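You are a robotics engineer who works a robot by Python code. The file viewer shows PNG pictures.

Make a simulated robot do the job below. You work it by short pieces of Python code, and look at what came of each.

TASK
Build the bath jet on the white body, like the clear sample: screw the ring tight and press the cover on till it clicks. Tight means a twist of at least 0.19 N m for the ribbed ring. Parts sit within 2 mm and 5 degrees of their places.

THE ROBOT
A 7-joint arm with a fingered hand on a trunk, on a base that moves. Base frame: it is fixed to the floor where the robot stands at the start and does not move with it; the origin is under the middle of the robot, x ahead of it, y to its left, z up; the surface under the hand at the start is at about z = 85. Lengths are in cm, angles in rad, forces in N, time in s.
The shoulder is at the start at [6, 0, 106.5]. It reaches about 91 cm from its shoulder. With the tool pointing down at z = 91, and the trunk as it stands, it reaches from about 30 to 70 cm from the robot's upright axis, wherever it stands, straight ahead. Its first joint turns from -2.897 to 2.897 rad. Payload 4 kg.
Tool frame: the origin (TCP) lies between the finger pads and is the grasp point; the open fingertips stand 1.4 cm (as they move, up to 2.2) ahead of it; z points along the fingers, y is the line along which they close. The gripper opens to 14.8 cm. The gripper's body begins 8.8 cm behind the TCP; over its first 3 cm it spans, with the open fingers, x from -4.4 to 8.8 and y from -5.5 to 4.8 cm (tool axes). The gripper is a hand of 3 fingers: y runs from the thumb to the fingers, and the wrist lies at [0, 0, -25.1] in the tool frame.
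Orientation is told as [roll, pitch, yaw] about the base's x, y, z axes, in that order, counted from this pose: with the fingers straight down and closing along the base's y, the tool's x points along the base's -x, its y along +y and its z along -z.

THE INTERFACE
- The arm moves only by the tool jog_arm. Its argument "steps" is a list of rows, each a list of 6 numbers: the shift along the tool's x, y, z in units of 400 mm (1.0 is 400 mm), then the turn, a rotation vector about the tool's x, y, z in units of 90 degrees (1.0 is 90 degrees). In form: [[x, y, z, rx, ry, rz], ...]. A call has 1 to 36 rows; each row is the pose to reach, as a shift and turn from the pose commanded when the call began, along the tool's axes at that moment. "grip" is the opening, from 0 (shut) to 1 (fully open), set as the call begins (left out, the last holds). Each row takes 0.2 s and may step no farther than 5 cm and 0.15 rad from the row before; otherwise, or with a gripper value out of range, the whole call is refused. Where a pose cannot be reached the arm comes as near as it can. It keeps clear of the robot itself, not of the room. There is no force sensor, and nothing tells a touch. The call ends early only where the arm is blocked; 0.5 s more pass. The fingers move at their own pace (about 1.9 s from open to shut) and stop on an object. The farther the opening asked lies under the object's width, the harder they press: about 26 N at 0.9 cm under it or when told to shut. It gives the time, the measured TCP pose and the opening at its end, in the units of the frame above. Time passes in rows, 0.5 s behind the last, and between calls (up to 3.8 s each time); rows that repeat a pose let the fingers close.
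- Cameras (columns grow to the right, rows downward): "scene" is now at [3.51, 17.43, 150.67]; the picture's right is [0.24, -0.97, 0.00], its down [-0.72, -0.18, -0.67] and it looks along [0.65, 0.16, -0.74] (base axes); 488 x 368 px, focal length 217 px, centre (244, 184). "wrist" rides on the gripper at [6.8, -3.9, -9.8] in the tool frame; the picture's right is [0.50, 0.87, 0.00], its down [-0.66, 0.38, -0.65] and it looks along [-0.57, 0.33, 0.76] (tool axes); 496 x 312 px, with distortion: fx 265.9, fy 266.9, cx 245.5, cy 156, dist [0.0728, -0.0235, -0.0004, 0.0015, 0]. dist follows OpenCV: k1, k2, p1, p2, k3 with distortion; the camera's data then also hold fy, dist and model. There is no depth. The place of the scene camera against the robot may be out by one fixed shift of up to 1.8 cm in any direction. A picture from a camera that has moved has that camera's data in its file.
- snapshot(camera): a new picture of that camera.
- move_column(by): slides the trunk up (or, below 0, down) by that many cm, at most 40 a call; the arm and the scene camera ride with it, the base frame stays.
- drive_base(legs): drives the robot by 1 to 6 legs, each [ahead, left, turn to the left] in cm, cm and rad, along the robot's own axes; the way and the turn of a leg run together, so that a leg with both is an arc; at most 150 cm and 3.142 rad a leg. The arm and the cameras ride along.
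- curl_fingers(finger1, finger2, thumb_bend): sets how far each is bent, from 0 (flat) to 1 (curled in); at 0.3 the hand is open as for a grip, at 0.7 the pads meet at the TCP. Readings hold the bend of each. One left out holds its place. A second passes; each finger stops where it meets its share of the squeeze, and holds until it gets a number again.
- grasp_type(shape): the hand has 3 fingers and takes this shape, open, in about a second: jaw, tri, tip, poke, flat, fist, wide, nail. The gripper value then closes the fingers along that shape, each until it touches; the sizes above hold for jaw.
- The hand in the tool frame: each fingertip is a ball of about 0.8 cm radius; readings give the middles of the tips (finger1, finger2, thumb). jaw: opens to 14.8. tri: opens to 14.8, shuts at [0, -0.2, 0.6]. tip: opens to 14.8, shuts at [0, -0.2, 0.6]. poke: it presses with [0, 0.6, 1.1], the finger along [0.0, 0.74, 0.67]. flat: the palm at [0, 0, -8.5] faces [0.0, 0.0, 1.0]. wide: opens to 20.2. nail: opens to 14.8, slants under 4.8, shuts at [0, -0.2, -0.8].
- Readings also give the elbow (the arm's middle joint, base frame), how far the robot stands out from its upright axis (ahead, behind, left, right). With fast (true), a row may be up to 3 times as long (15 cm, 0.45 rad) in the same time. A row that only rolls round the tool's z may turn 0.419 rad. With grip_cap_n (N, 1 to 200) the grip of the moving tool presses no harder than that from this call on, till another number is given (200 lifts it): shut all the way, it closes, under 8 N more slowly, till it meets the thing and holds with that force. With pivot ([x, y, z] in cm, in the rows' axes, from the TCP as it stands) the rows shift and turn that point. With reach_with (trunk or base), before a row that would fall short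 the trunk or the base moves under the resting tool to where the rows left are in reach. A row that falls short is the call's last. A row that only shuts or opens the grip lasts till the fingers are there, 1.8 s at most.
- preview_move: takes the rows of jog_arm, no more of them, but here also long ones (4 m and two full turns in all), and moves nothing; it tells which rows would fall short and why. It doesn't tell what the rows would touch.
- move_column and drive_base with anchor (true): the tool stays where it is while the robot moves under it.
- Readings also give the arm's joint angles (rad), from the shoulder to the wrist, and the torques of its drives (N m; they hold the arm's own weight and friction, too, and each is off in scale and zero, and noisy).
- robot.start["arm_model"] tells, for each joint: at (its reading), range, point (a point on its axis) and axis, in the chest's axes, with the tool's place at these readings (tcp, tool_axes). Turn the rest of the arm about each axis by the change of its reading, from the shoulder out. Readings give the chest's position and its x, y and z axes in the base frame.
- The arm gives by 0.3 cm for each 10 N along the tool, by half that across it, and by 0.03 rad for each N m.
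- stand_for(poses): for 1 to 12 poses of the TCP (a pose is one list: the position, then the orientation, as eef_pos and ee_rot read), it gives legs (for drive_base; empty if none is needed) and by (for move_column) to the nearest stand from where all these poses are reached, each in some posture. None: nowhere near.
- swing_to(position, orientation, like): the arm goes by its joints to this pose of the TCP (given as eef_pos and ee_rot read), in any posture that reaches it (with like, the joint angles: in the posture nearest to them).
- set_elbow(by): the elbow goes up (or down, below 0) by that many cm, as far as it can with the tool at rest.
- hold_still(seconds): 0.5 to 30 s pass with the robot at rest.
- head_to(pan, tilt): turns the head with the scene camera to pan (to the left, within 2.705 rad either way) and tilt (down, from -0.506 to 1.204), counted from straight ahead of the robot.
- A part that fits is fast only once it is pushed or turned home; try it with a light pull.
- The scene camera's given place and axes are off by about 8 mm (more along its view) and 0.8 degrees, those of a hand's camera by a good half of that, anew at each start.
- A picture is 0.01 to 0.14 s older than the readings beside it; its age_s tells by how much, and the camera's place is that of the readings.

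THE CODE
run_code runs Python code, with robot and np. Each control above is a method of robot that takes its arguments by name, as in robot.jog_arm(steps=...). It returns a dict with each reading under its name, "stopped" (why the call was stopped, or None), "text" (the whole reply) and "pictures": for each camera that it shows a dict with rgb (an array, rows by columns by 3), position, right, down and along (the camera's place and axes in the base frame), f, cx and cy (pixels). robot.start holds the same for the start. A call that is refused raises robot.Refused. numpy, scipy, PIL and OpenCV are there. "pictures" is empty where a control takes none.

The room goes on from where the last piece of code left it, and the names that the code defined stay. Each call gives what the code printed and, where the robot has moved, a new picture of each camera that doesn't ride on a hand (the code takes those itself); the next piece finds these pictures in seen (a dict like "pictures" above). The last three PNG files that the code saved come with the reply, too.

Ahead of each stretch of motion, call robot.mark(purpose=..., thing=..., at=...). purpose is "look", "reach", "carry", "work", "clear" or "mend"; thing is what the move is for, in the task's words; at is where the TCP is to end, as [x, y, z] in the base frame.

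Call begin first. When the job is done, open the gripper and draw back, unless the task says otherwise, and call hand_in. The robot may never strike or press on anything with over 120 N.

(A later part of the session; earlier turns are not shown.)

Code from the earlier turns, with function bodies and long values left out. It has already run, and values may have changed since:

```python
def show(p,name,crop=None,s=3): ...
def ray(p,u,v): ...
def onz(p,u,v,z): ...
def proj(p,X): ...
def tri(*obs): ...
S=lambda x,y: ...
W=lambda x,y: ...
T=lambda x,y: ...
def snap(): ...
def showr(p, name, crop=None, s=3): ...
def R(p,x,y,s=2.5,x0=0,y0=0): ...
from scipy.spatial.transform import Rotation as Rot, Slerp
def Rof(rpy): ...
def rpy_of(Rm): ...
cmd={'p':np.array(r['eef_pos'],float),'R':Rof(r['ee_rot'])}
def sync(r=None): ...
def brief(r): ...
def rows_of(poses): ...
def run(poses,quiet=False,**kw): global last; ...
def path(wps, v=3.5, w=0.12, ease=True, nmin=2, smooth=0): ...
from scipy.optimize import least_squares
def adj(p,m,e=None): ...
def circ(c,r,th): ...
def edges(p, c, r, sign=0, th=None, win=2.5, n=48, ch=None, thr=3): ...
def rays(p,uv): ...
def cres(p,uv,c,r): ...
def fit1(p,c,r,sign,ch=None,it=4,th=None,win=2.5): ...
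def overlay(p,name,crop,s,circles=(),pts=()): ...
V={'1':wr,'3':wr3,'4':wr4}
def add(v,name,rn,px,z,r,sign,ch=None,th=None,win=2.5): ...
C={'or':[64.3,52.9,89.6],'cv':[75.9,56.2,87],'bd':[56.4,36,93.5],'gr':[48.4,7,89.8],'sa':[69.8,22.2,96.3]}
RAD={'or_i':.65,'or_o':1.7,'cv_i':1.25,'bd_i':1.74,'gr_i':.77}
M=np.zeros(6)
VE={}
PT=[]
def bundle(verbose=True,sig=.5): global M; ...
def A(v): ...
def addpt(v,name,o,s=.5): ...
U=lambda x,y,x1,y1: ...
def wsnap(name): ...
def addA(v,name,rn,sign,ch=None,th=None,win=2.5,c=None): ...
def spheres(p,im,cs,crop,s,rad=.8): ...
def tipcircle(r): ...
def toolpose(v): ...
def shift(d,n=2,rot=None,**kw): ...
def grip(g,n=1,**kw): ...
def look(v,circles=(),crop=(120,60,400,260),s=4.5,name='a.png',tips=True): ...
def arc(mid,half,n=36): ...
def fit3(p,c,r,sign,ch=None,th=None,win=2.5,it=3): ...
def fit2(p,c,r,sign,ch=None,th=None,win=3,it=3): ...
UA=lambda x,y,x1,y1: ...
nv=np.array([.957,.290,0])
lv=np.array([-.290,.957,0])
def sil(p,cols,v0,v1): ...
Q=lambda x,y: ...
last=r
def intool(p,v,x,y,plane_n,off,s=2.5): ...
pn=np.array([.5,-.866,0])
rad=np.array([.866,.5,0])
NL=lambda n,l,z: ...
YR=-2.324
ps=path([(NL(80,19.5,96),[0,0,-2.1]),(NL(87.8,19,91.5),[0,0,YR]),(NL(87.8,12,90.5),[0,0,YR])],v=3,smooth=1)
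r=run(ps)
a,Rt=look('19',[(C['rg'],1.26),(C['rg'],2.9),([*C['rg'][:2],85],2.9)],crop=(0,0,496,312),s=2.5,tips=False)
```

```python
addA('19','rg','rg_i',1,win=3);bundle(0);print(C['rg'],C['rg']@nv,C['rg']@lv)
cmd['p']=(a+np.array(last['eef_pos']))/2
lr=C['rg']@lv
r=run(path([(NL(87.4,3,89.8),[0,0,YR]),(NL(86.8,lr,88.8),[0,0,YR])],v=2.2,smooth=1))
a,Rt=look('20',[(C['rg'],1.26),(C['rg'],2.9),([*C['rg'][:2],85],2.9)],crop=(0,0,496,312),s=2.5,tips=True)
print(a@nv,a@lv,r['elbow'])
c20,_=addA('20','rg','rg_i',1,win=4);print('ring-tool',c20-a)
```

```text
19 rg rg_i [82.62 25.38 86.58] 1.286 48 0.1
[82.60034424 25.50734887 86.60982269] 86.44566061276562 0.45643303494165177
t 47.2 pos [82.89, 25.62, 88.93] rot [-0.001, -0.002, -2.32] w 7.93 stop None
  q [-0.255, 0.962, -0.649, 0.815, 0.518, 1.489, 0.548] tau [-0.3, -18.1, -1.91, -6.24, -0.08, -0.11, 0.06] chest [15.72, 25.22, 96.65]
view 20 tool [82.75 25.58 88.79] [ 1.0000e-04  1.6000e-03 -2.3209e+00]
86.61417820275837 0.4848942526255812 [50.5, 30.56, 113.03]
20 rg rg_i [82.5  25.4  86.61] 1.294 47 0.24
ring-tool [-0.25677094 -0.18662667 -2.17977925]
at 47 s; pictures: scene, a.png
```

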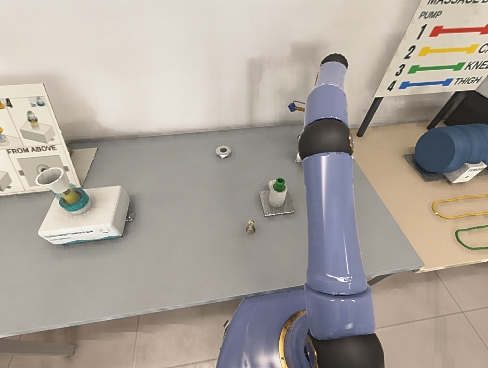

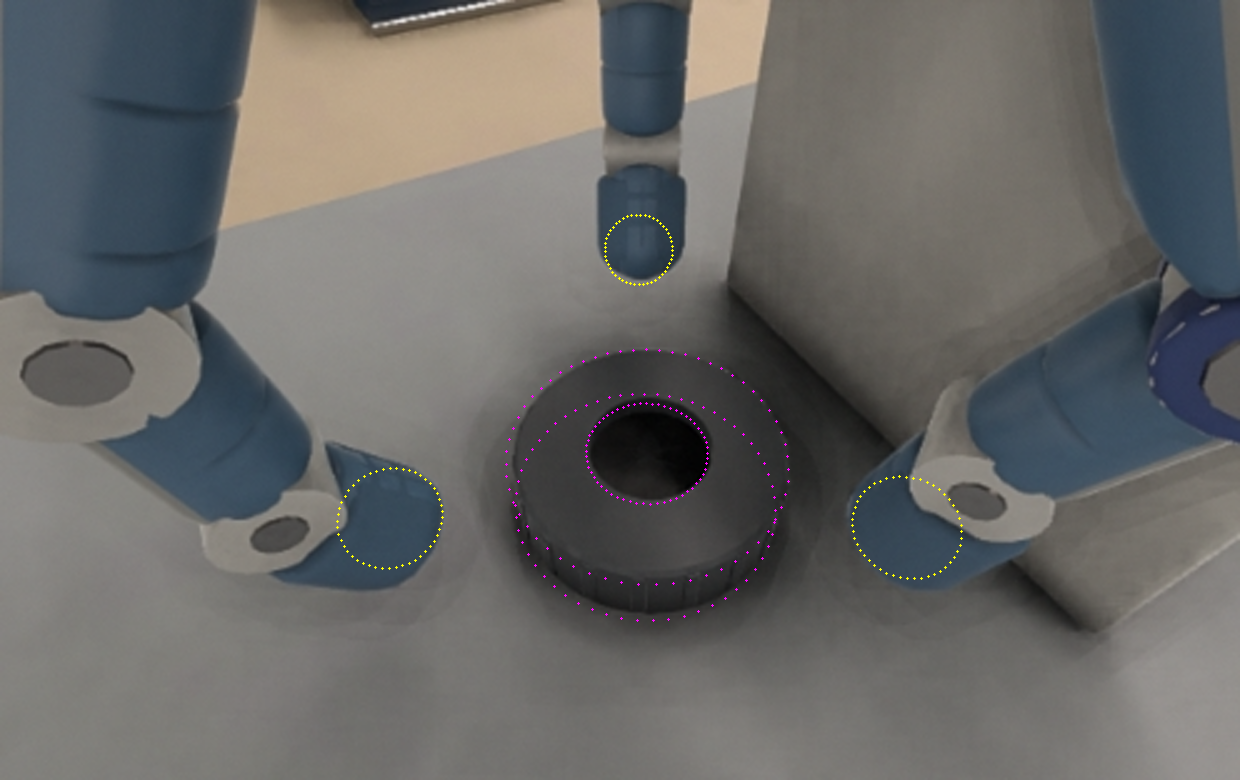

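```python
hr=YR+np.pi/6
RAD['rg_o']=2.82
addA('20','rg','rg_o',1,th=arc(hr,1.2),win=4);addA('19','rg','rg_o',1,th=arc(hr+.3,1.2));addA('4','rg','rg_o',1,th=arc(-1,1.2));addA('5','rg','rg_o',1,th=arc(-1,1.2))
bundle(0);print(C['rg'],RAD,VE['20'].round(3))
a,Rt=toolpose('20');a=a+VE['20'][:3];d=C['rg']-a;print(d)
print('bottom',fit1(A('20'),[*C['rg'][:2],85],2.85,1,th=arc(hr+np.pi,1.0))[:2])
overlay(A('20'),'b.png',(190,125,330,260),8,[(C['rg'],RAD['rg_i']),(C['rg'],RAD['rg_o']),([*C['rg'][:2],85],RAD['rg_o'])]);
```

```text
20 rg rg_o [82.54 25.42 86.61] 2.776 30 0.23
19 rg rg_o [82.59 25.55 86.61] 2.78 36 0.12
4 rg rg_o [82.61 25.54 86.61] 2.77 36 0.07
5 rg rg_o [82.54 25.6  86.61] 2.757 36 0.1
[82.56813338 25.5149002  86.66797138] {'or_i': np.float64(0.687460749394471), 'or_o': np.float64(1.7100770956729685), 'cv_i': np.float64(1.2850594059354625), 'bd_i': np.float64(1.7405019919733213), 'gr_i': np.float64(0.7898985721822258), 'rg_i': np.float64(1.2751624716282677), 'bd_o': np.float64(2.238152333471338), 'rg_o': np.float64(2.738464014302952)} [ 0.037  0.029 -0.051  0.    -0.     0.   ]
[-0.22238165 -0.09801541 -2.07110894]
bottom (array([82.54834112, 25.48914679, 85.        ]), np.float64(2.863613725022724))
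at 47 s; pictures: b.png
```

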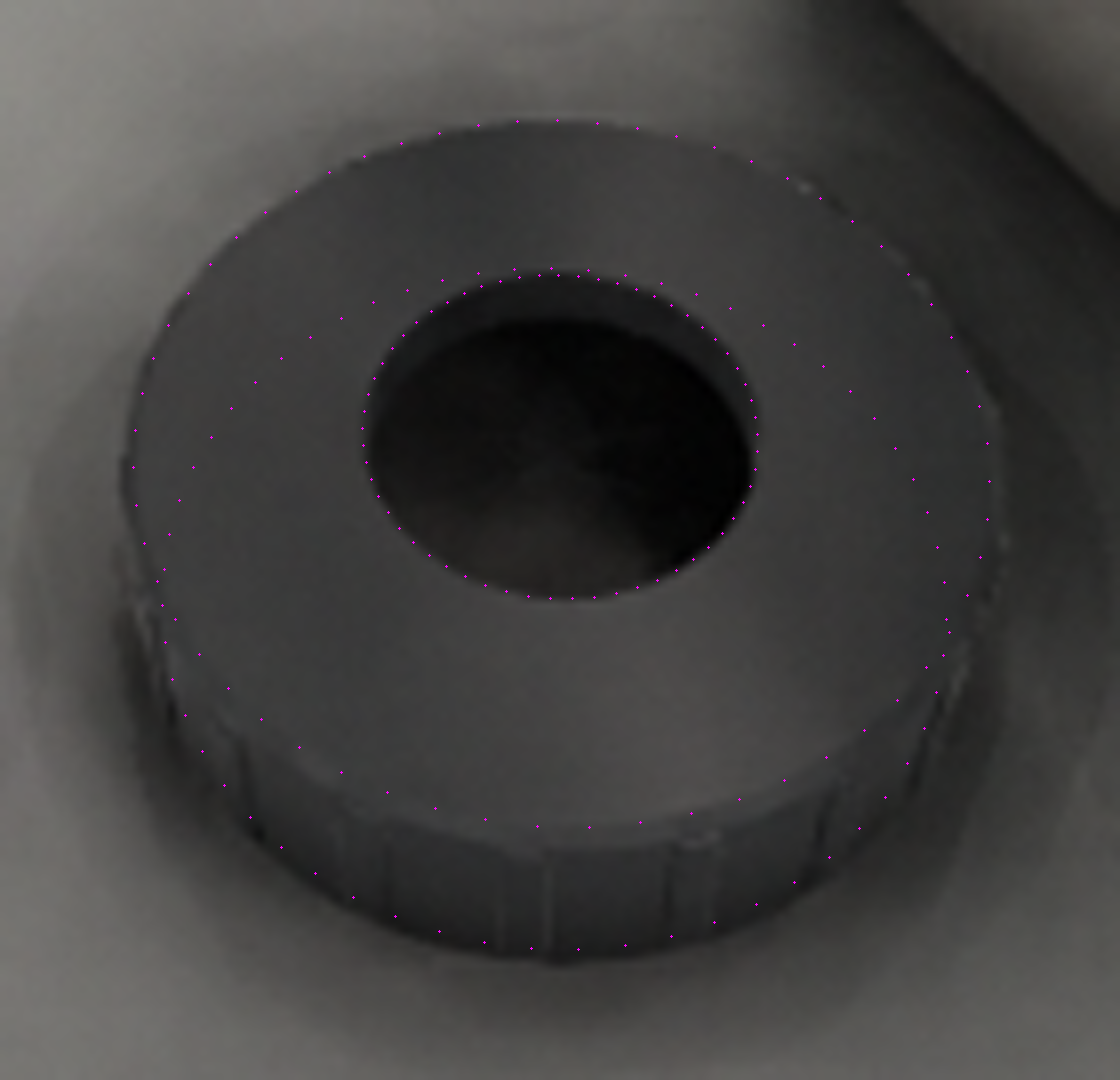

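```python
p0=cmd['p'].copy()
r=run(path([(p0+[-.2,-.1,-1.0],cmd['R']),(p0+[-.2,-.1,-2.15],cmd['R'])],v=1.0))
r=grip(0,grip_cap_n=26)
print(r['fingertips'],tipcircle(r))
a,Rt=look('21',[(C['rg'],1.275),(C['rg'],2.75),([*C['rg'][:2],85],2.85)])
c21,uv,e=fit3(A('21'),C['rg'],1.275,1,win=4);print(c21,e,Rt.T@(c21-a))
```

```text
t 48.5 pos [82.74, 25.63, 86.61] rot [-0.001, -0.004, -2.32] w 7.93 stop None
  q [-0.271, 0.963, -0.642, 0.885, 0.518, 1.424, 0.534] tau [-0.03, -18.8, -2.22, -5.71, -0.04, -0.11, 0.04] chest [15.73, 25.23, 96.65]
t 50.4 pos [82.75, 25.62, 86.62] rot [-0.001, -0.002, -2.32] w 5.0 stop None
  q [-0.271, 0.963, -0.642, 0.885, 0.518, 1.422, 0.534] tau [0.2, -18.69, -2.18, -6.02, -0.05, -0.05, 0.02] chest [15.73, 25.23, 96.65]
[[2.73, 1.56, 0.67], [-2.89, 1.8, 0.62], [-0.03, -3.06, 0.53]] (array([-0.15,  0.14]), 3.21, array([0.67, 0.62, 0.53]))
view 21 tool [82.63 25.53 86.61] [-1.0000e-04 -1.6000e-03 -2.3209e+00]
[82.58122918 25.43937013 86.87113512] 0.16780715030233523 [-0.10242567  0.02627411 -0.26064087]
at 50 s; pictures: scene, a.png
```

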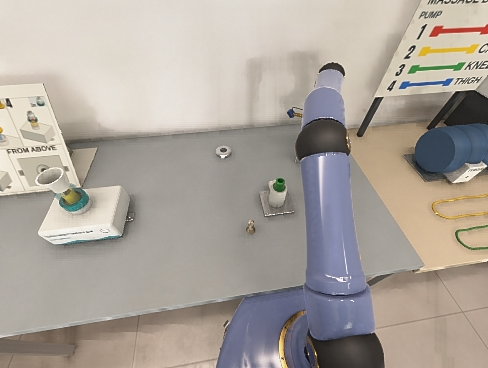

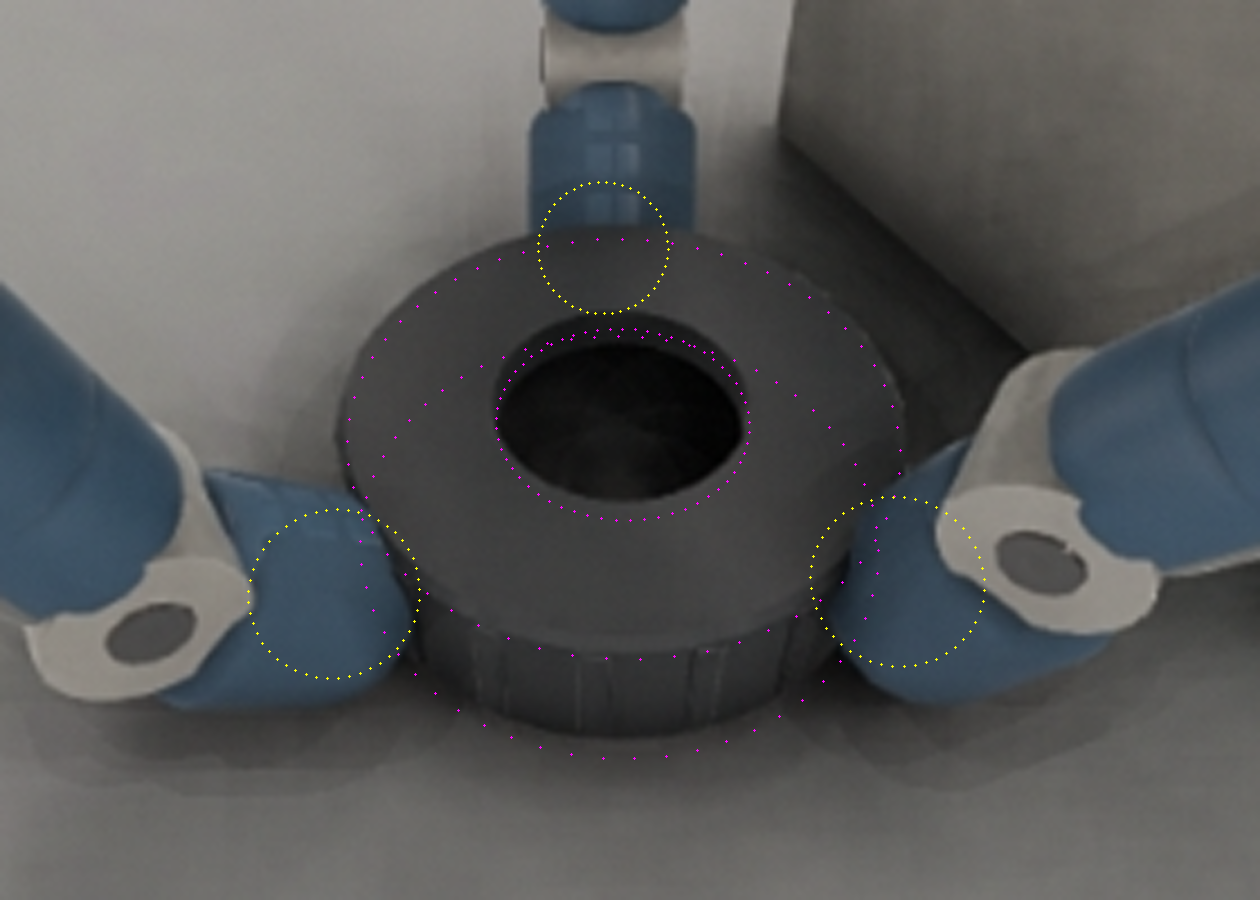

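```python
def rows_of(poses):
    rows=[];prev=np.zeros(3)
    for p,Rm in poses:
        v=Rot.from_matrix(cmd['R'].T@Rm).as_rotvec();m=np.linalg.norm(v)
        if m>1e-6:
            v=min([v*(m+2*np.pi*k)/m for k in (-1,0,1)],key=lambda w:np.linalg.norm(w-prev))
        prev=v
        rows.append(list(map(float,np.r_[cmd['R'].T@(p-cmd['p'])/40,v/(np.pi/2)])))
    return rows
rin=Rt.T@(c21-a)
cmd['p']=(a+np.array(last['eef_pos']))/2;cmd['R']=Rof([0,-.001,-2.321])
B=C['bd'].copy();YS=1.25
tgt=np.r_[B[:2]-(Rof([0,0,YS])@rin)[:2],97.9]
ps=path([(NL(86.9,1,89.5),[0,0,YR]),(NL(87.5,12,91),[0,0,YR]),(NL(85,19,94.5),[0,0,-2.1]),(NL(76,20,99),[0,0,-.5]),(tgt+[.5,.2,1.1],[0,0,1.05]),(tgt,[0,0,YS])],v=3,w=.143,smooth=1)
print(len(ps),max(Rot.from_matrix(ps[i][1].T@ps[i+1][1]).magnitude() for i in range(len(ps)-1)))
print(robot.preview_move(steps=rows_of(ps))['text'])
```

```text
33 0.14141375096357622
every row is in reach
fingertips at the last pose, as now bent (base frame): [[54.1, 34.2, 97.4], [55.8, 39.5, 97.4], [59.5, 35.3, 97.5]]
at 50 s; pictures: scene
```

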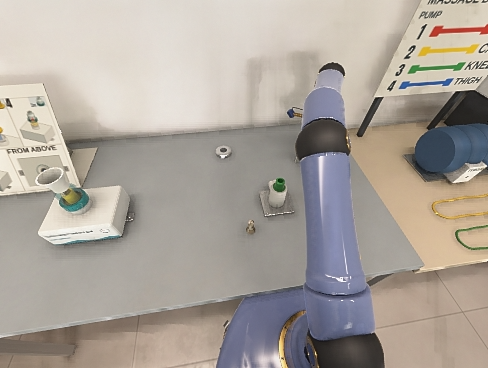

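```python
robot.mark(purpose='carry',thing='ribbed ring',at=[float(tgt[0]),float(tgt[1]),94.0])
r=run(ps)
print(r['fingertips'],tipcircle(r))
a,Rt=look('22',[(C['bd'],2.24),([*B[:2],95.45],1.2),([*B[:2],85.5],2.2)],crop=(120,90,400,312),tips=False)
c22,uv,e=fit3(A('22'),a+Rt@rin,1.275,1,win=4);print(c22,e,Rt.T@(c22-a))
showr(V['22'],'b.png',None,2.5)
```

```text
t 57.4 pos [56.55, 36.32, 97.9] rot [0.003, -0.001, 1.25] w 4.99 stop None
  q [-0.454, 0.031, -0.148, 1.874, 0.009, 1.237, -2.517] tau [0.27, -7.75, 0.64, -6.9, -0.07, -0.07, 0.06] chest [15.92, 25.16, 96.76]
[[2.68, 1.42, 0.65], [-2.96, 1.67, 0.46], [-0.03, -3.06, 0.53]] (array([-0.2,  0.1]), 3.17, array([0.65, 0.46, 0.53]))
view 22 tool [56.36 36.28 98.  ] [ 2.8000e-03 -5.0000e-04  1.2492e+00]
[56.37017769 36.35123924 98.29373131] 0.3821886756772817 [-0.06910673  0.00840538 -0.28947316]
at 57 s; pictures: scene, a.png, b.png
```

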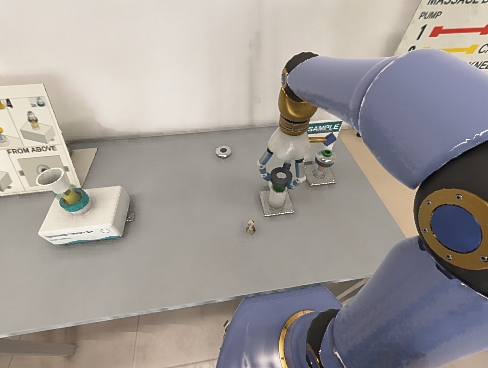

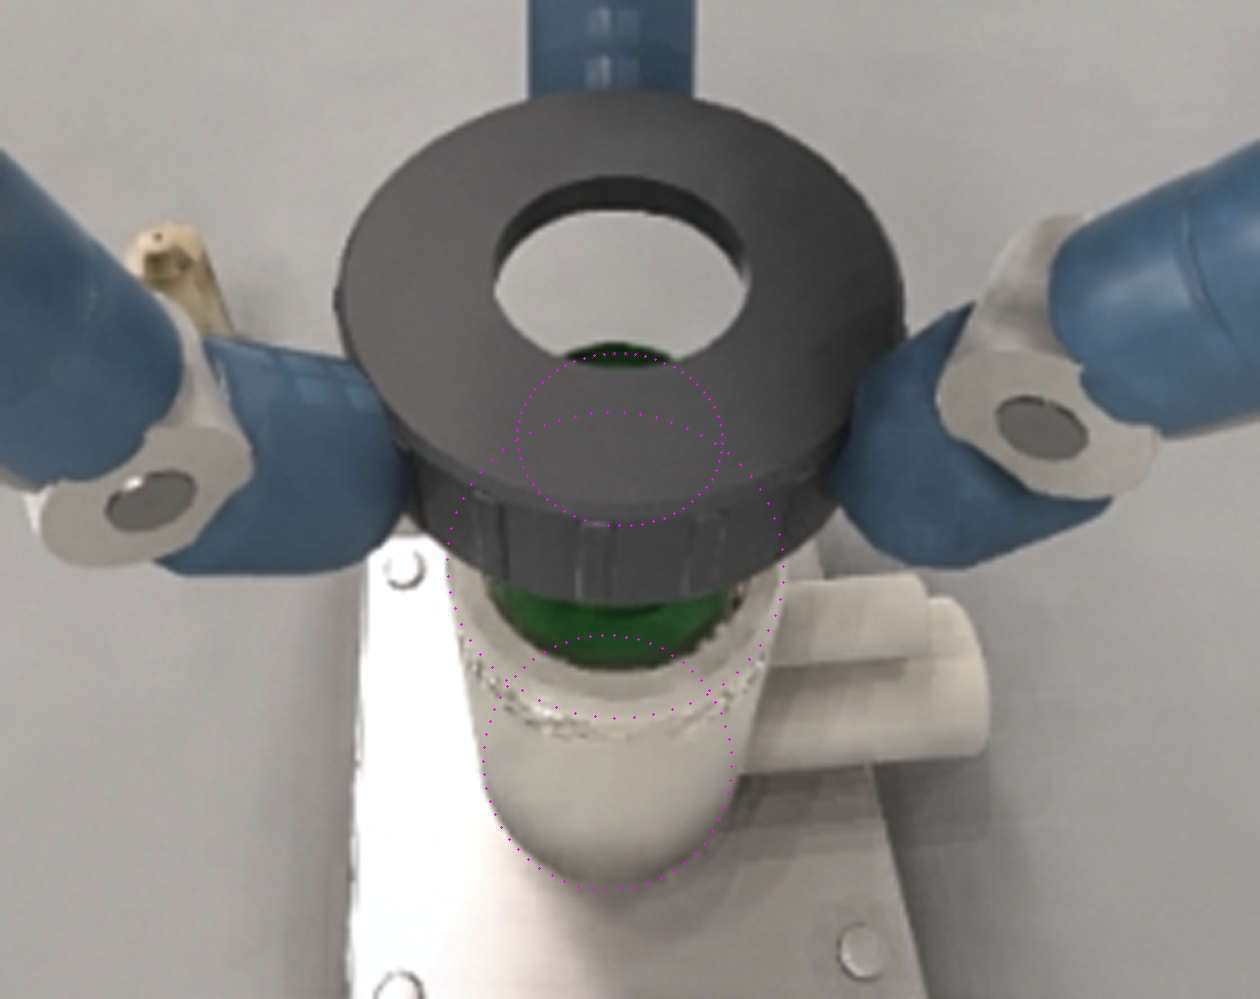

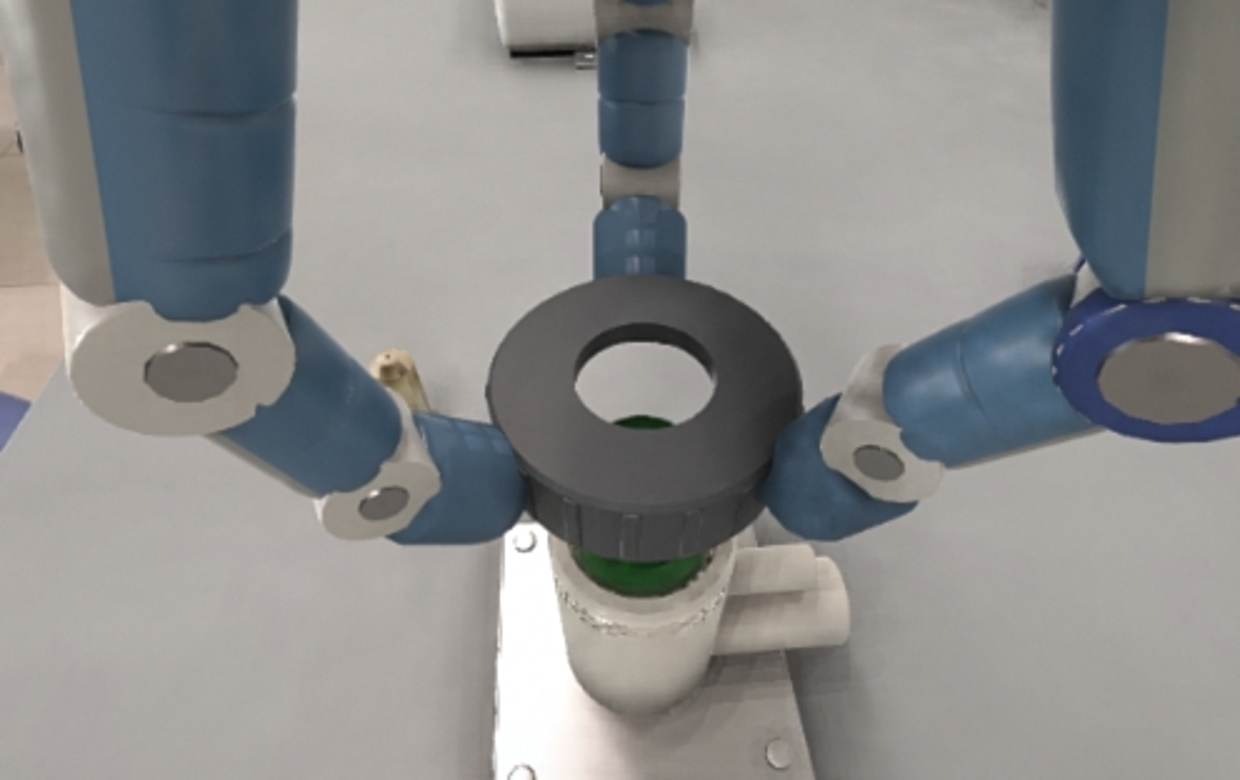

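```python
hs=YS+np.pi/6
addpt('22','scFL',R(V['22'],404,568,4.5,120,90),.4);addpt('22','scFR',R(V['22'],521,777),.6)
addpt('22','scBR',R(V['22'],861,951,4.5,120,90),.4);addpt('18','scBR',R(V['18'],763,638))
bundle(2)
p=A('22');a,Rt=toolpose('22');a=a+VE['22'][:3]
print('body near inner arc',fit2(p,C['bd'],1.745,1,ch=[1,0,1],th=arc(hs+np.pi,.9),win=4)[0])
def tilted(p,obs,c0):
    # obs: (uv, radius, dz); fit centre and tilt of a stack of circles
    def f(x):
        Rm=Rot.from_rotvec([x[3],x[4],0]).as_matrix();q=dict(p)
        q['position']=Rm.T@(p['position']-x[:3])
        for k in('right','down','along'):q[k]=Rm.T@p[k]
        return np.concatenate([cres(q,uv,[0,0,dz],r) for uv,r,dz in obs])
    s=least_squares(f,np.r_[c0,0,0],loss='soft_l1',f_scale=.3);return s.x,np.sqrt(np.mean(s.fun**2))
def ringfit(v,c0,h):
    p=A(v)
    u1=edges(p,c0,1.275,1,th=arc(h,1.2),win=2.5,thr=1)
    u2=edges(p,c0,1.275,0,th=np.r_[arc(h+np.pi+.9,.4,12),arc(h+np.pi-.9,.4,12)],win=2.5,thr=1)
    u3=edges(p,c0,2.76,1,th=np.r_[arc(h+.95,.55,18),arc(h-.95,.55,18)],win=3,thr=1)
    u4=edges(p,c0-[0,0,1.67],2.82,0,th=arc(h+np.pi,.7),win=2.5,thr=1)
    x,e=tilted(p,[(u1,1.275,0),(u2,1.275,0),(u3,2.76,0),(u4,2.82,-1.67)],c0)
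    return x,e,[u1,u2,u3,u4]
x20,e,_=ringfit('20',C['rg'],hr);print('20',x20.round(3),e,C['rg'])
x21,e,_=ringfit('21',c21,hr);print('21',x21.round(3),e)
x22,e,us=ringfit('22',a+Rt@rin,hs);print('22',x22.round(3),e,Rt.T@(x22[:3]-a))
overlay(p,'a.png',(180,100,335,260),7,[([*C['bd'][:2],95.3],1.22),(C['bd'],1.745)],us);
```

```text
cost 51.0 M [ 0.292  -0.5408  0.4119  0.0013  0.0023 -0.0052] sd [0.0492 0.0512 0.051  0.0013 0.0016 0.0015]
  bd [56.43 36.32 92.74] [0.04 0.04 0.07]
  cv [75.76 56.64 86.26] [0.08 0.06 0.11]
  gr [48.66  6.96 88.9 ] [0.05 0.06 0.09]
  gt [56.36 36.39 95.49] [0.05 0.06 0.11]
  or [64.26 53.32 88.77] [0.05 0.06 0.08]
  rg [82.58 25.54 86.68] [0.06 0.08 0.09]
  sa [70.06 22.7  95.55] [0.06 0.06 0.07]
  scBL [58.82 40.75 85.83] [0.04 0.05 0.09]
  scBR [60.93 33.93 85.91] [0.05 0.05 0.14]
  scFL [51.92 38.69 85.92] [0.05 0.05 0.1 ]
  scFR [54.04 31.86 86.  ] [0.04 0.05 0.11]
  ssBL [72.44 27.12 85.7 ] [0.09 0.1  0.14]
  ssBR [74.47 20.31 85.82] [0.12 0.15 0.16]
  ssFL [65.47 25.14 85.85] [0.05 0.09 0.1 ]
  ssFR [67.56 18.29 85.9 ] [0.06 0.11 0.11]
  {'bd_i': np.float64(1.74), 'bd_o': np.float64(2.238), 'cv_i': np.float64(1.284), 'gr_i': np.float64(0.791), 'or_i': np.float64(0.687), 'or_o': np.float64(1.709), 'rg_i': np.float64(1.275), 'rg_o': np.float64(2.739)}
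 view 1 [ 0.0006  0.0253  0.0149 -0.     -0.0001  0.0004]
 view 10 [-0.0061  0.037   0.0109  0.0001  0.0001 -0.0007]
 view 12 [-0.0084  0.0306 -0.0232  0.0016  0.0001 -0.0001]
 view 13 [-0.0102  0.0013  0.0091 -0.      0.     -0.    ]
 view 14 [ 0.0134 -0.001   0.0018  0.     -0.      0.    ]
 view 17 [-0.0132  0.033   0.0095  0.      0.      0.0001]
 view 18 [ 0.0067 -0.1015  0.0377 -0.0011 -0.0003 -0.0003]
 view 19 [-0.0338  0.0007 -0.0153  0.0002  0.0002 -0.0003]
 view 20 [ 0.0369  0.0267 -0.0466  0.0003 -0.0001  0.0001]
 view 22 [ 0.0041 -0.0309 -0.0375 -0.0004 -0.0001  0.0001]
 view 3 [-0.0003  0.0158  0.0391  0.0005 -0.0006  0.0004]
 view 4 [-0.0016  0.0286 -0.0342  0.0008  0.0008  0.0003]
 view 5 [-0.0343 -0.0361  0.0219 -0.0009 -0.0003 -0.0001]
 view 6 [ 0.0479 -0.0491  0.01   -0.0003 -0.0003  0.0005]
body near inner arc [56.4228187  36.24598815 92.7391942 ]
20 [ 8.2579e+01  2.5574e+01  8.6732e+01  1.4000e-02 -3.0000e-03] 0.4032276685771783 [82.57705259 25.5449763  86.67538977]
21 [8.2594e+01 2.5473e+01 8.6876e+01 1.3000e-02 4.0000e-03] 0.6626350346725989
22 [ 5.6378e+01  3.6305e+01  9.8216e+01 -3.0000e-03  6.0000e-03] 0.29918067664944015 [-5.53591289e-02  1.53929696e-04 -2.49211303e-01]
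at 57 s; pictures: a.png
```

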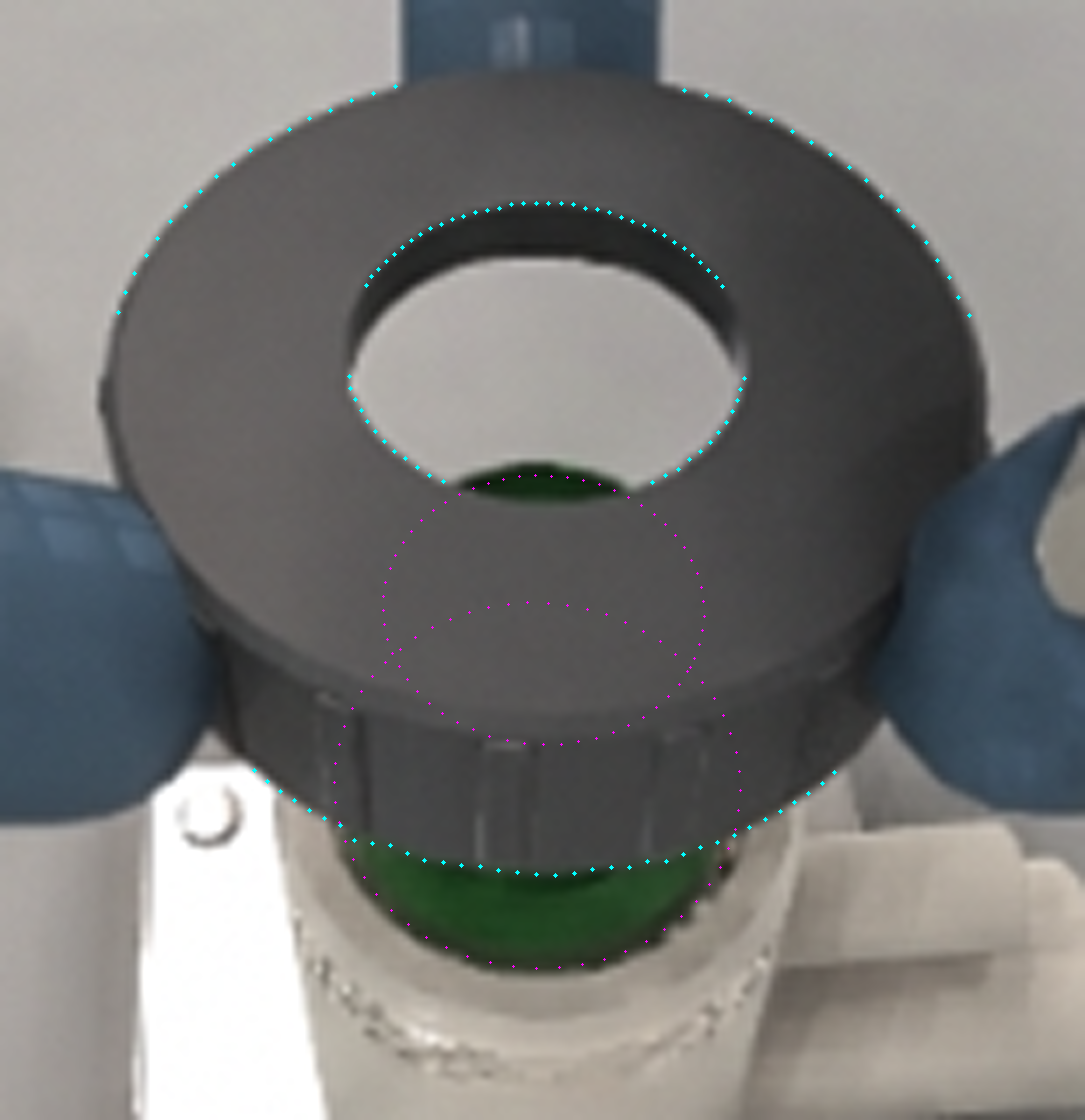

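```python
rin=Rt.T@(x22[:3]-a)
p0=cmd['p'].copy();print(p0)
r=run(path([(p0+[.02,0,-2.0],cmd['R']),(p0+[.02,0,-3.6],cmd['R'])],v=.7))
print(r['fingertips'],tipcircle(r))
a,Rt=look('23',[(C['bd'],2.24),([*B[:2],95.48],.79),([*B[:2],85.5],2.2)],crop=(120,90,400,312),tips=False)
print('green',fit1(A('23'),[*B[:2],95.48],.79,1,win=4)[:2],'ring',a+Rt@rin)
x,e,us=ringfit('23',a+Rt@rin,hs);print(x.round(3),e,Rt.T@(x[:3]-a))
```

```text
[56.43405498 36.17301991 97.9       ]
t 59.3 pos [56.58, 36.35, 94.47] rot [0.004, -0.001, 1.245] w 4.99 stop None
  q [-0.449, 0.063, -0.147, 1.951, 0.014, 1.129, -2.52] tau [0.23, -8.23, 0.56, -6.45, -0.07, -0.1, 0.04] chest [15.91, 25.16, 96.76]
[[2.68, 1.42, 0.65], [-2.96, 1.67, 0.46], [-0.03, -3.06, 0.53]] (array([-0.2,  0.1]), 3.17, array([0.65, 0.46, 0.53]))
view 23 tool [56.62 36.21 94.38] [ 0.003  -0.0036  1.2457]
green (array([56.5900418 , 36.29958208, 95.48      ]), np.float64(0.7929219337334663)) ring [56.63865572 36.26013653 94.6258447 ]
[ 5.6628e+01  3.6257e+01  9.4632e+01 -8.0000e-03 -3.0000e-03] 0.6402766170367296 [-0.04893855  0.00878655 -0.25566742]
at 59 s; pictures: scene, a.png
```

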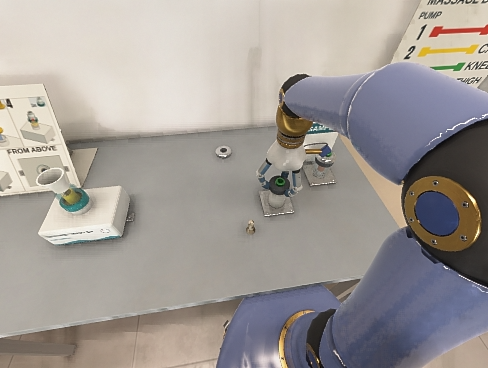

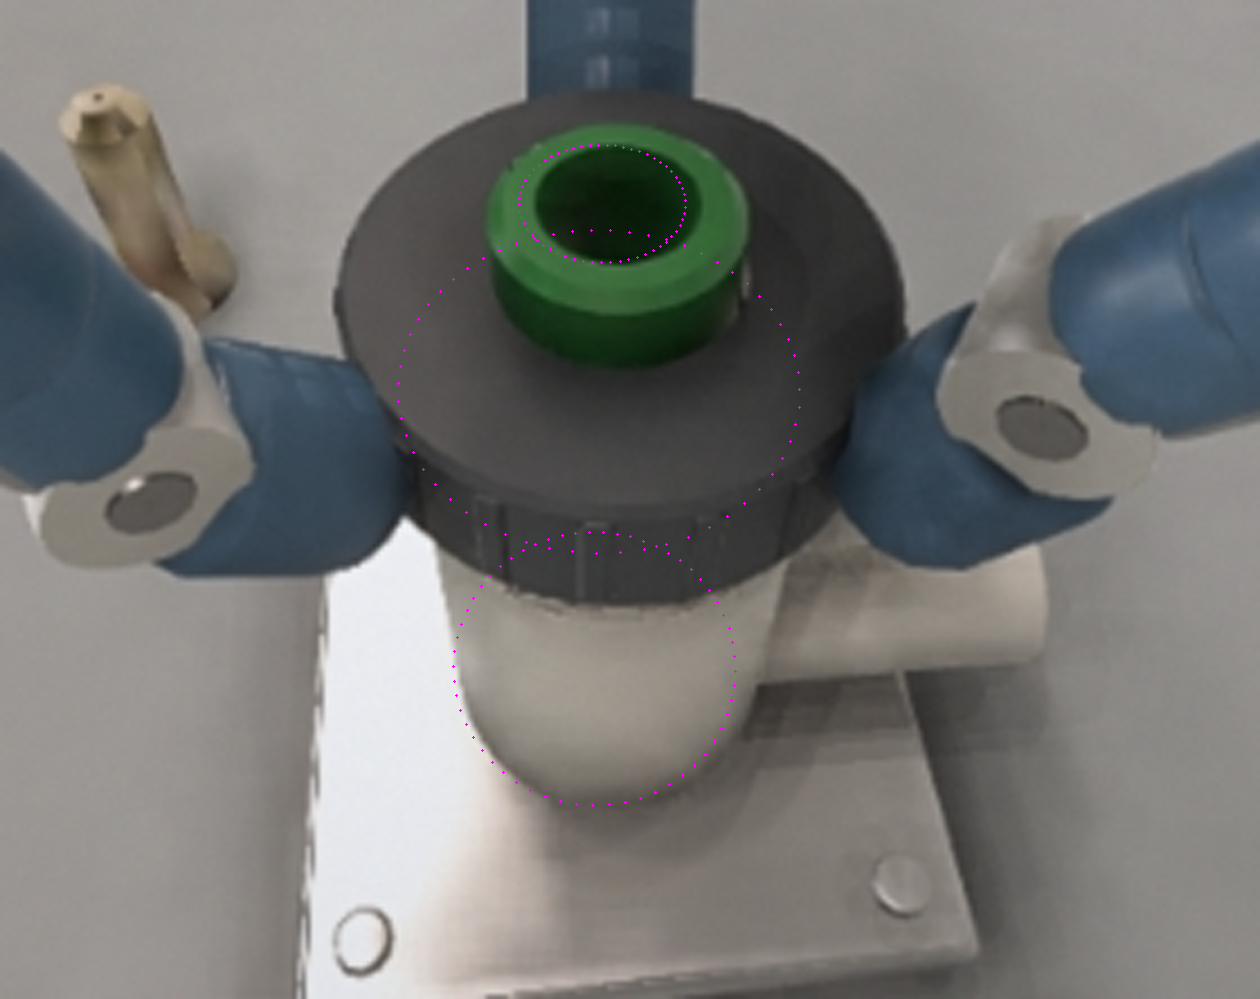

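```python
for v in ('10','12','17','18'):
    p=A(v);s0=C['sa'];h=np.arctan2(*(s0-p['position'])[[1,0]])
    out=[]
    for dz,rr,sg in ((3.85,2.82,1),(2.2,2.9,-1)):
        uv=edges(p,s0-[0,0,dz],rr,sg,th=arc(h+np.pi,.7),win=3)
        s=least_squares(lambda x:cres(p,uv,s0-[0,0,x[0]],rr),[dz],loss='soft_l1',f_scale=.3);out.append((round(s.x[0],2),len(uv),round(float(np.std(s.fun)),2)))
    print(v,'ring bottom / cover bottom under green top',out)
def status(v,h=None,show_=True,crop=(120,90,400,312),dz=None):
    wsnap(v);a,Rt=toolpose(v);p=A(v);h=rpy_of(Rt)[2]+np.pi/6
    x,e,us=ringfit(v,a+Rt@rin,h)
    g,uv,eg=fit3(p,[x[0],x[1],95.48],.79,1,win=7)
    g2,rg2,uv,eg2=fit1(p,[x[0],x[1],95.48],.79,1,win=7)
    print('view',v,'tool',a.round(2),rpy_of(Rt).round(4),'\n ring',x.round(3),round(e,2),'in tool',(Rt.T@(x[:3]-a)).round(2),'green',g.round(2),round(eg,2),'ring under green top',round(g[2]-x[2],2))
    if show_: overlay(p,'a.png',crop,4.5,[(C['bd'],2.24),([*B[:2],85.5],2.2)],us+[uv])
    return a,Rt,x,g
p0=cmd['p'].copy()
r=run(path([(p0+[-.05,0,-1.0],cmd['R'])],v=.3,ease=False))
print(r['fingertips'],tipcircle(r))
status('24');
```

```text
10 ring bottom / cover bottom under green top [(np.float64(3.86), 36, 0.17), (np.float64(2.17), 36, 0.24)]
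12 ring bottom / cover bottom under green top [(np.float64(3.82), 36, 0.14), (np.float64(2.14), 36, 0.18)]
17 ring bottom / cover bottom under green top [(np.float64(3.86), 36, 0.1), (np.float64(2.18), 36, 0.14)]
18 ring bottom / cover bottom under green top [(np.float64(3.87), 36, 0.17), (np.float64(2.19), 36, 0.17)]
t 60.4 pos [56.5, 36.21, 93.86] rot [-0.002, -0.002, 1.247] w 5.04 stop None
  q [-0.449, 0.066, -0.145, 1.967, 0.012, 1.107, -2.52] tau [-0.22, -3.5, 1.43, -3.11, 0.62, 0.03, 0.01] chest [15.87, 25.12, 96.78]
[[2.74, 1.5, 0.48], [-2.96, 1.67, 0.46], [-0.07, -3.21, 0.62]] (array([-0.16,  0.03]), 3.25, array([0.48, 0.46, 0.62]))
view 24 tool [56.57 36.12 93.75] [-0.0014 -0.0016  1.247 ] 
 ring [ 5.6619e+01  3.6172e+01  9.4053e+01 -1.0000e-02 -2.0000e-03] 0.63 in tool [-0.06 -0.03 -0.31] green [56.59 36.26 95.48] 0.1 ring under green top 1.43
at 60 s; pictures: scene, a.png
```

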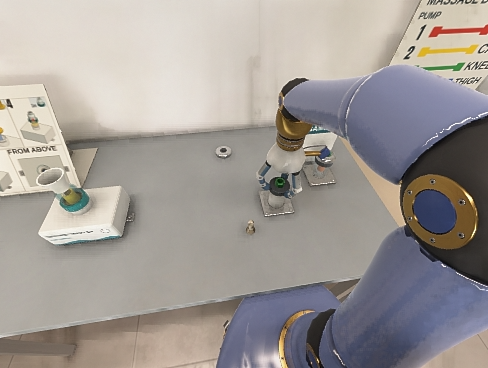

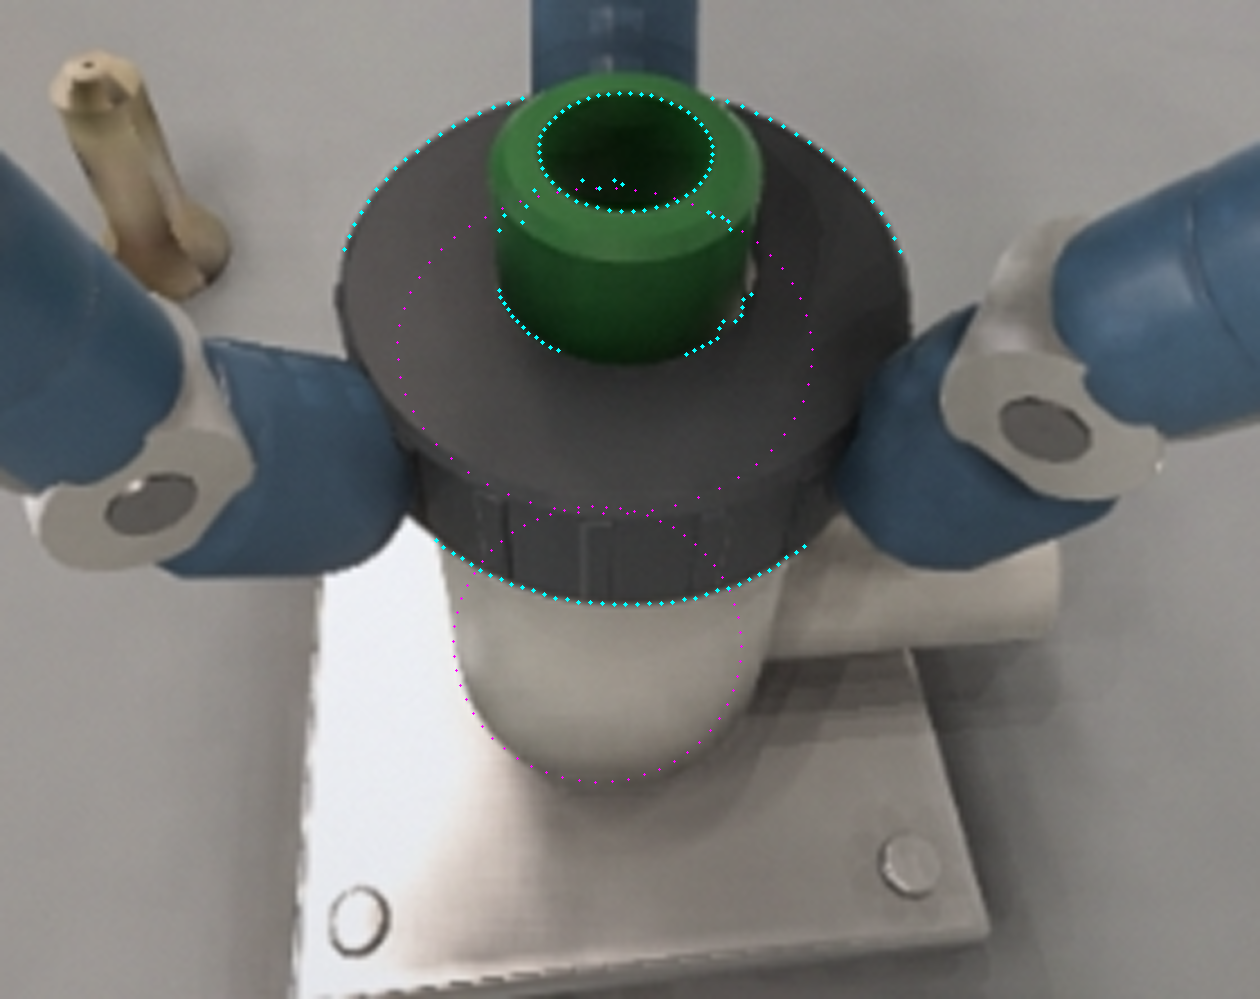

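```python
rxy=np.array([-.05,-.01,0])
axis=cmd['p']+cmd['R']@rxy+np.array([.01,-.04,0]);yaw=YS;zc=cmd['p'][2]
def twist(dang,dz=0,step=.145,**kw):
    global yaw,zc
    n=int(np.ceil(abs(dang)/step));ps=[]
    for i in range(1,n+1):
        Rm=Rof([0,0,yaw-dang*i/n]);pp=axis-Rm@rxy;pp[2]=zc+dz*i/n;ps.append((pp,Rm))
    r=run(ps,**kw);yaw-=dang;zc+=dz;return r
robot.mark(purpose='work',thing='ribbed ring',at=[56.45,36.3,93.0])
r=twist(2.0,0.05)
print(r['fingertips'],tipcircle(r))
status('25');
```

```text
t 63.6 pos [56.33, 36.23, 93.76] rot [-0.002, -0.001, -0.749] w 5.07 stop None
  q [-0.494, 0.066, -0.188, 1.97, 0.012, 1.107, -0.52] tau [1.28, -4.2, -0.58, -3.5, -0.51, 0.21, 0.03] chest [15.87, 25.17, 96.76]
[[2.74, 1.5, 0.48], [-2.96, 1.67, 0.46], [-0.07, -3.21, 0.62]] (array([-0.16,  0.03]), 3.25, array([0.48, 0.46, 0.62]))
view 25 tool [56.33 36.41 93.71] [-1.600e-03 -1.000e-04 -7.488e-01] 
 ring [ 5.6390e+01  3.6368e+01  9.4005e+01 -2.0000e-03  4.0000e-03] 0.66 in tool [-0.07  0.01 -0.29] green [56.41 36.39 95.52] 0.11 ring under green top 1.51
at 64 s; pictures: scene, a.png
```

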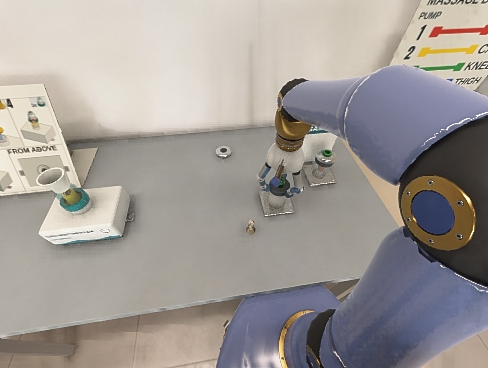

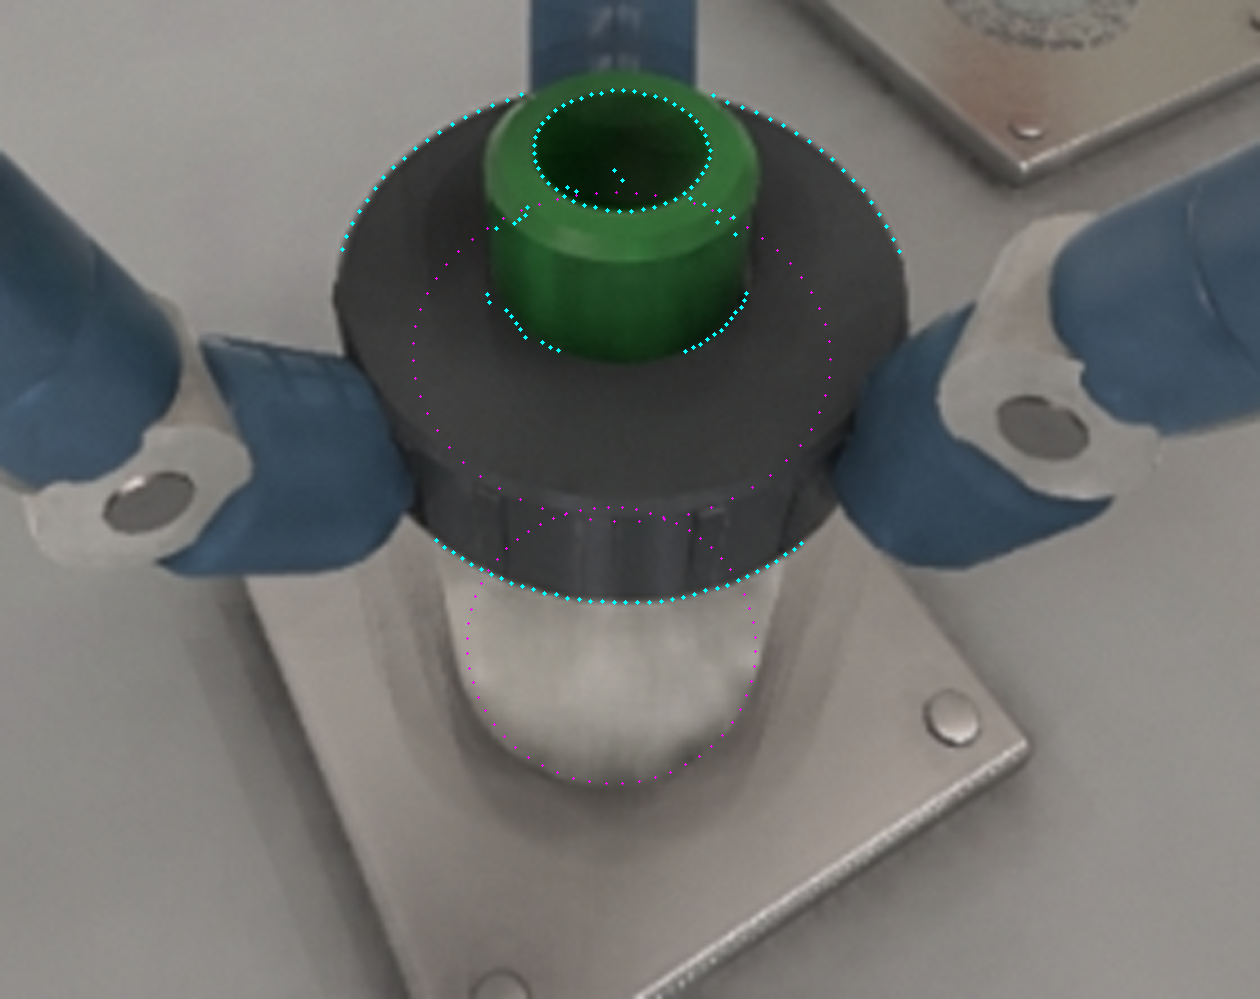

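```python
axis+=np.array([-.01,.03,0])
r=twist(3.3,0.0)
print(r['fingertips'],tipcircle(r))
status('26');
```

```text
t 68.5 pos [56.67, 36.2, 93.7] rot [-0.002, -0.006, 2.233] w 5.08 stop None
  q [-0.716, 0.075, -0.431, 1.965, 0.04, 1.108, 2.749] tau [0.3, -5.23, 0.44, -3.59, 0.15, 0.67, 0.06] chest [15.85, 25.12, 96.6]
[[2.74, 1.5, 0.48], [-3.0, 1.63, 0.53], [-0.07, -3.21, 0.62]] (array([-0.16,  0.04]), 3.25, array([0.48, 0.53, 0.62]))
view 26 tool [56.58 36.22 93.64] [-1.1000e-03 -4.7000e-03  2.2296e+00] 
 ring [ 5.6578e+01  3.6296e+01  9.3932e+01 -3.0000e-03 -6.0000e-03] 0.84 in tool [-0.06 -0.05 -0.29] green [56.52 36.36 95.54] 0.1 ring under green top 1.61
at 68 s; pictures: scene, a.png
```

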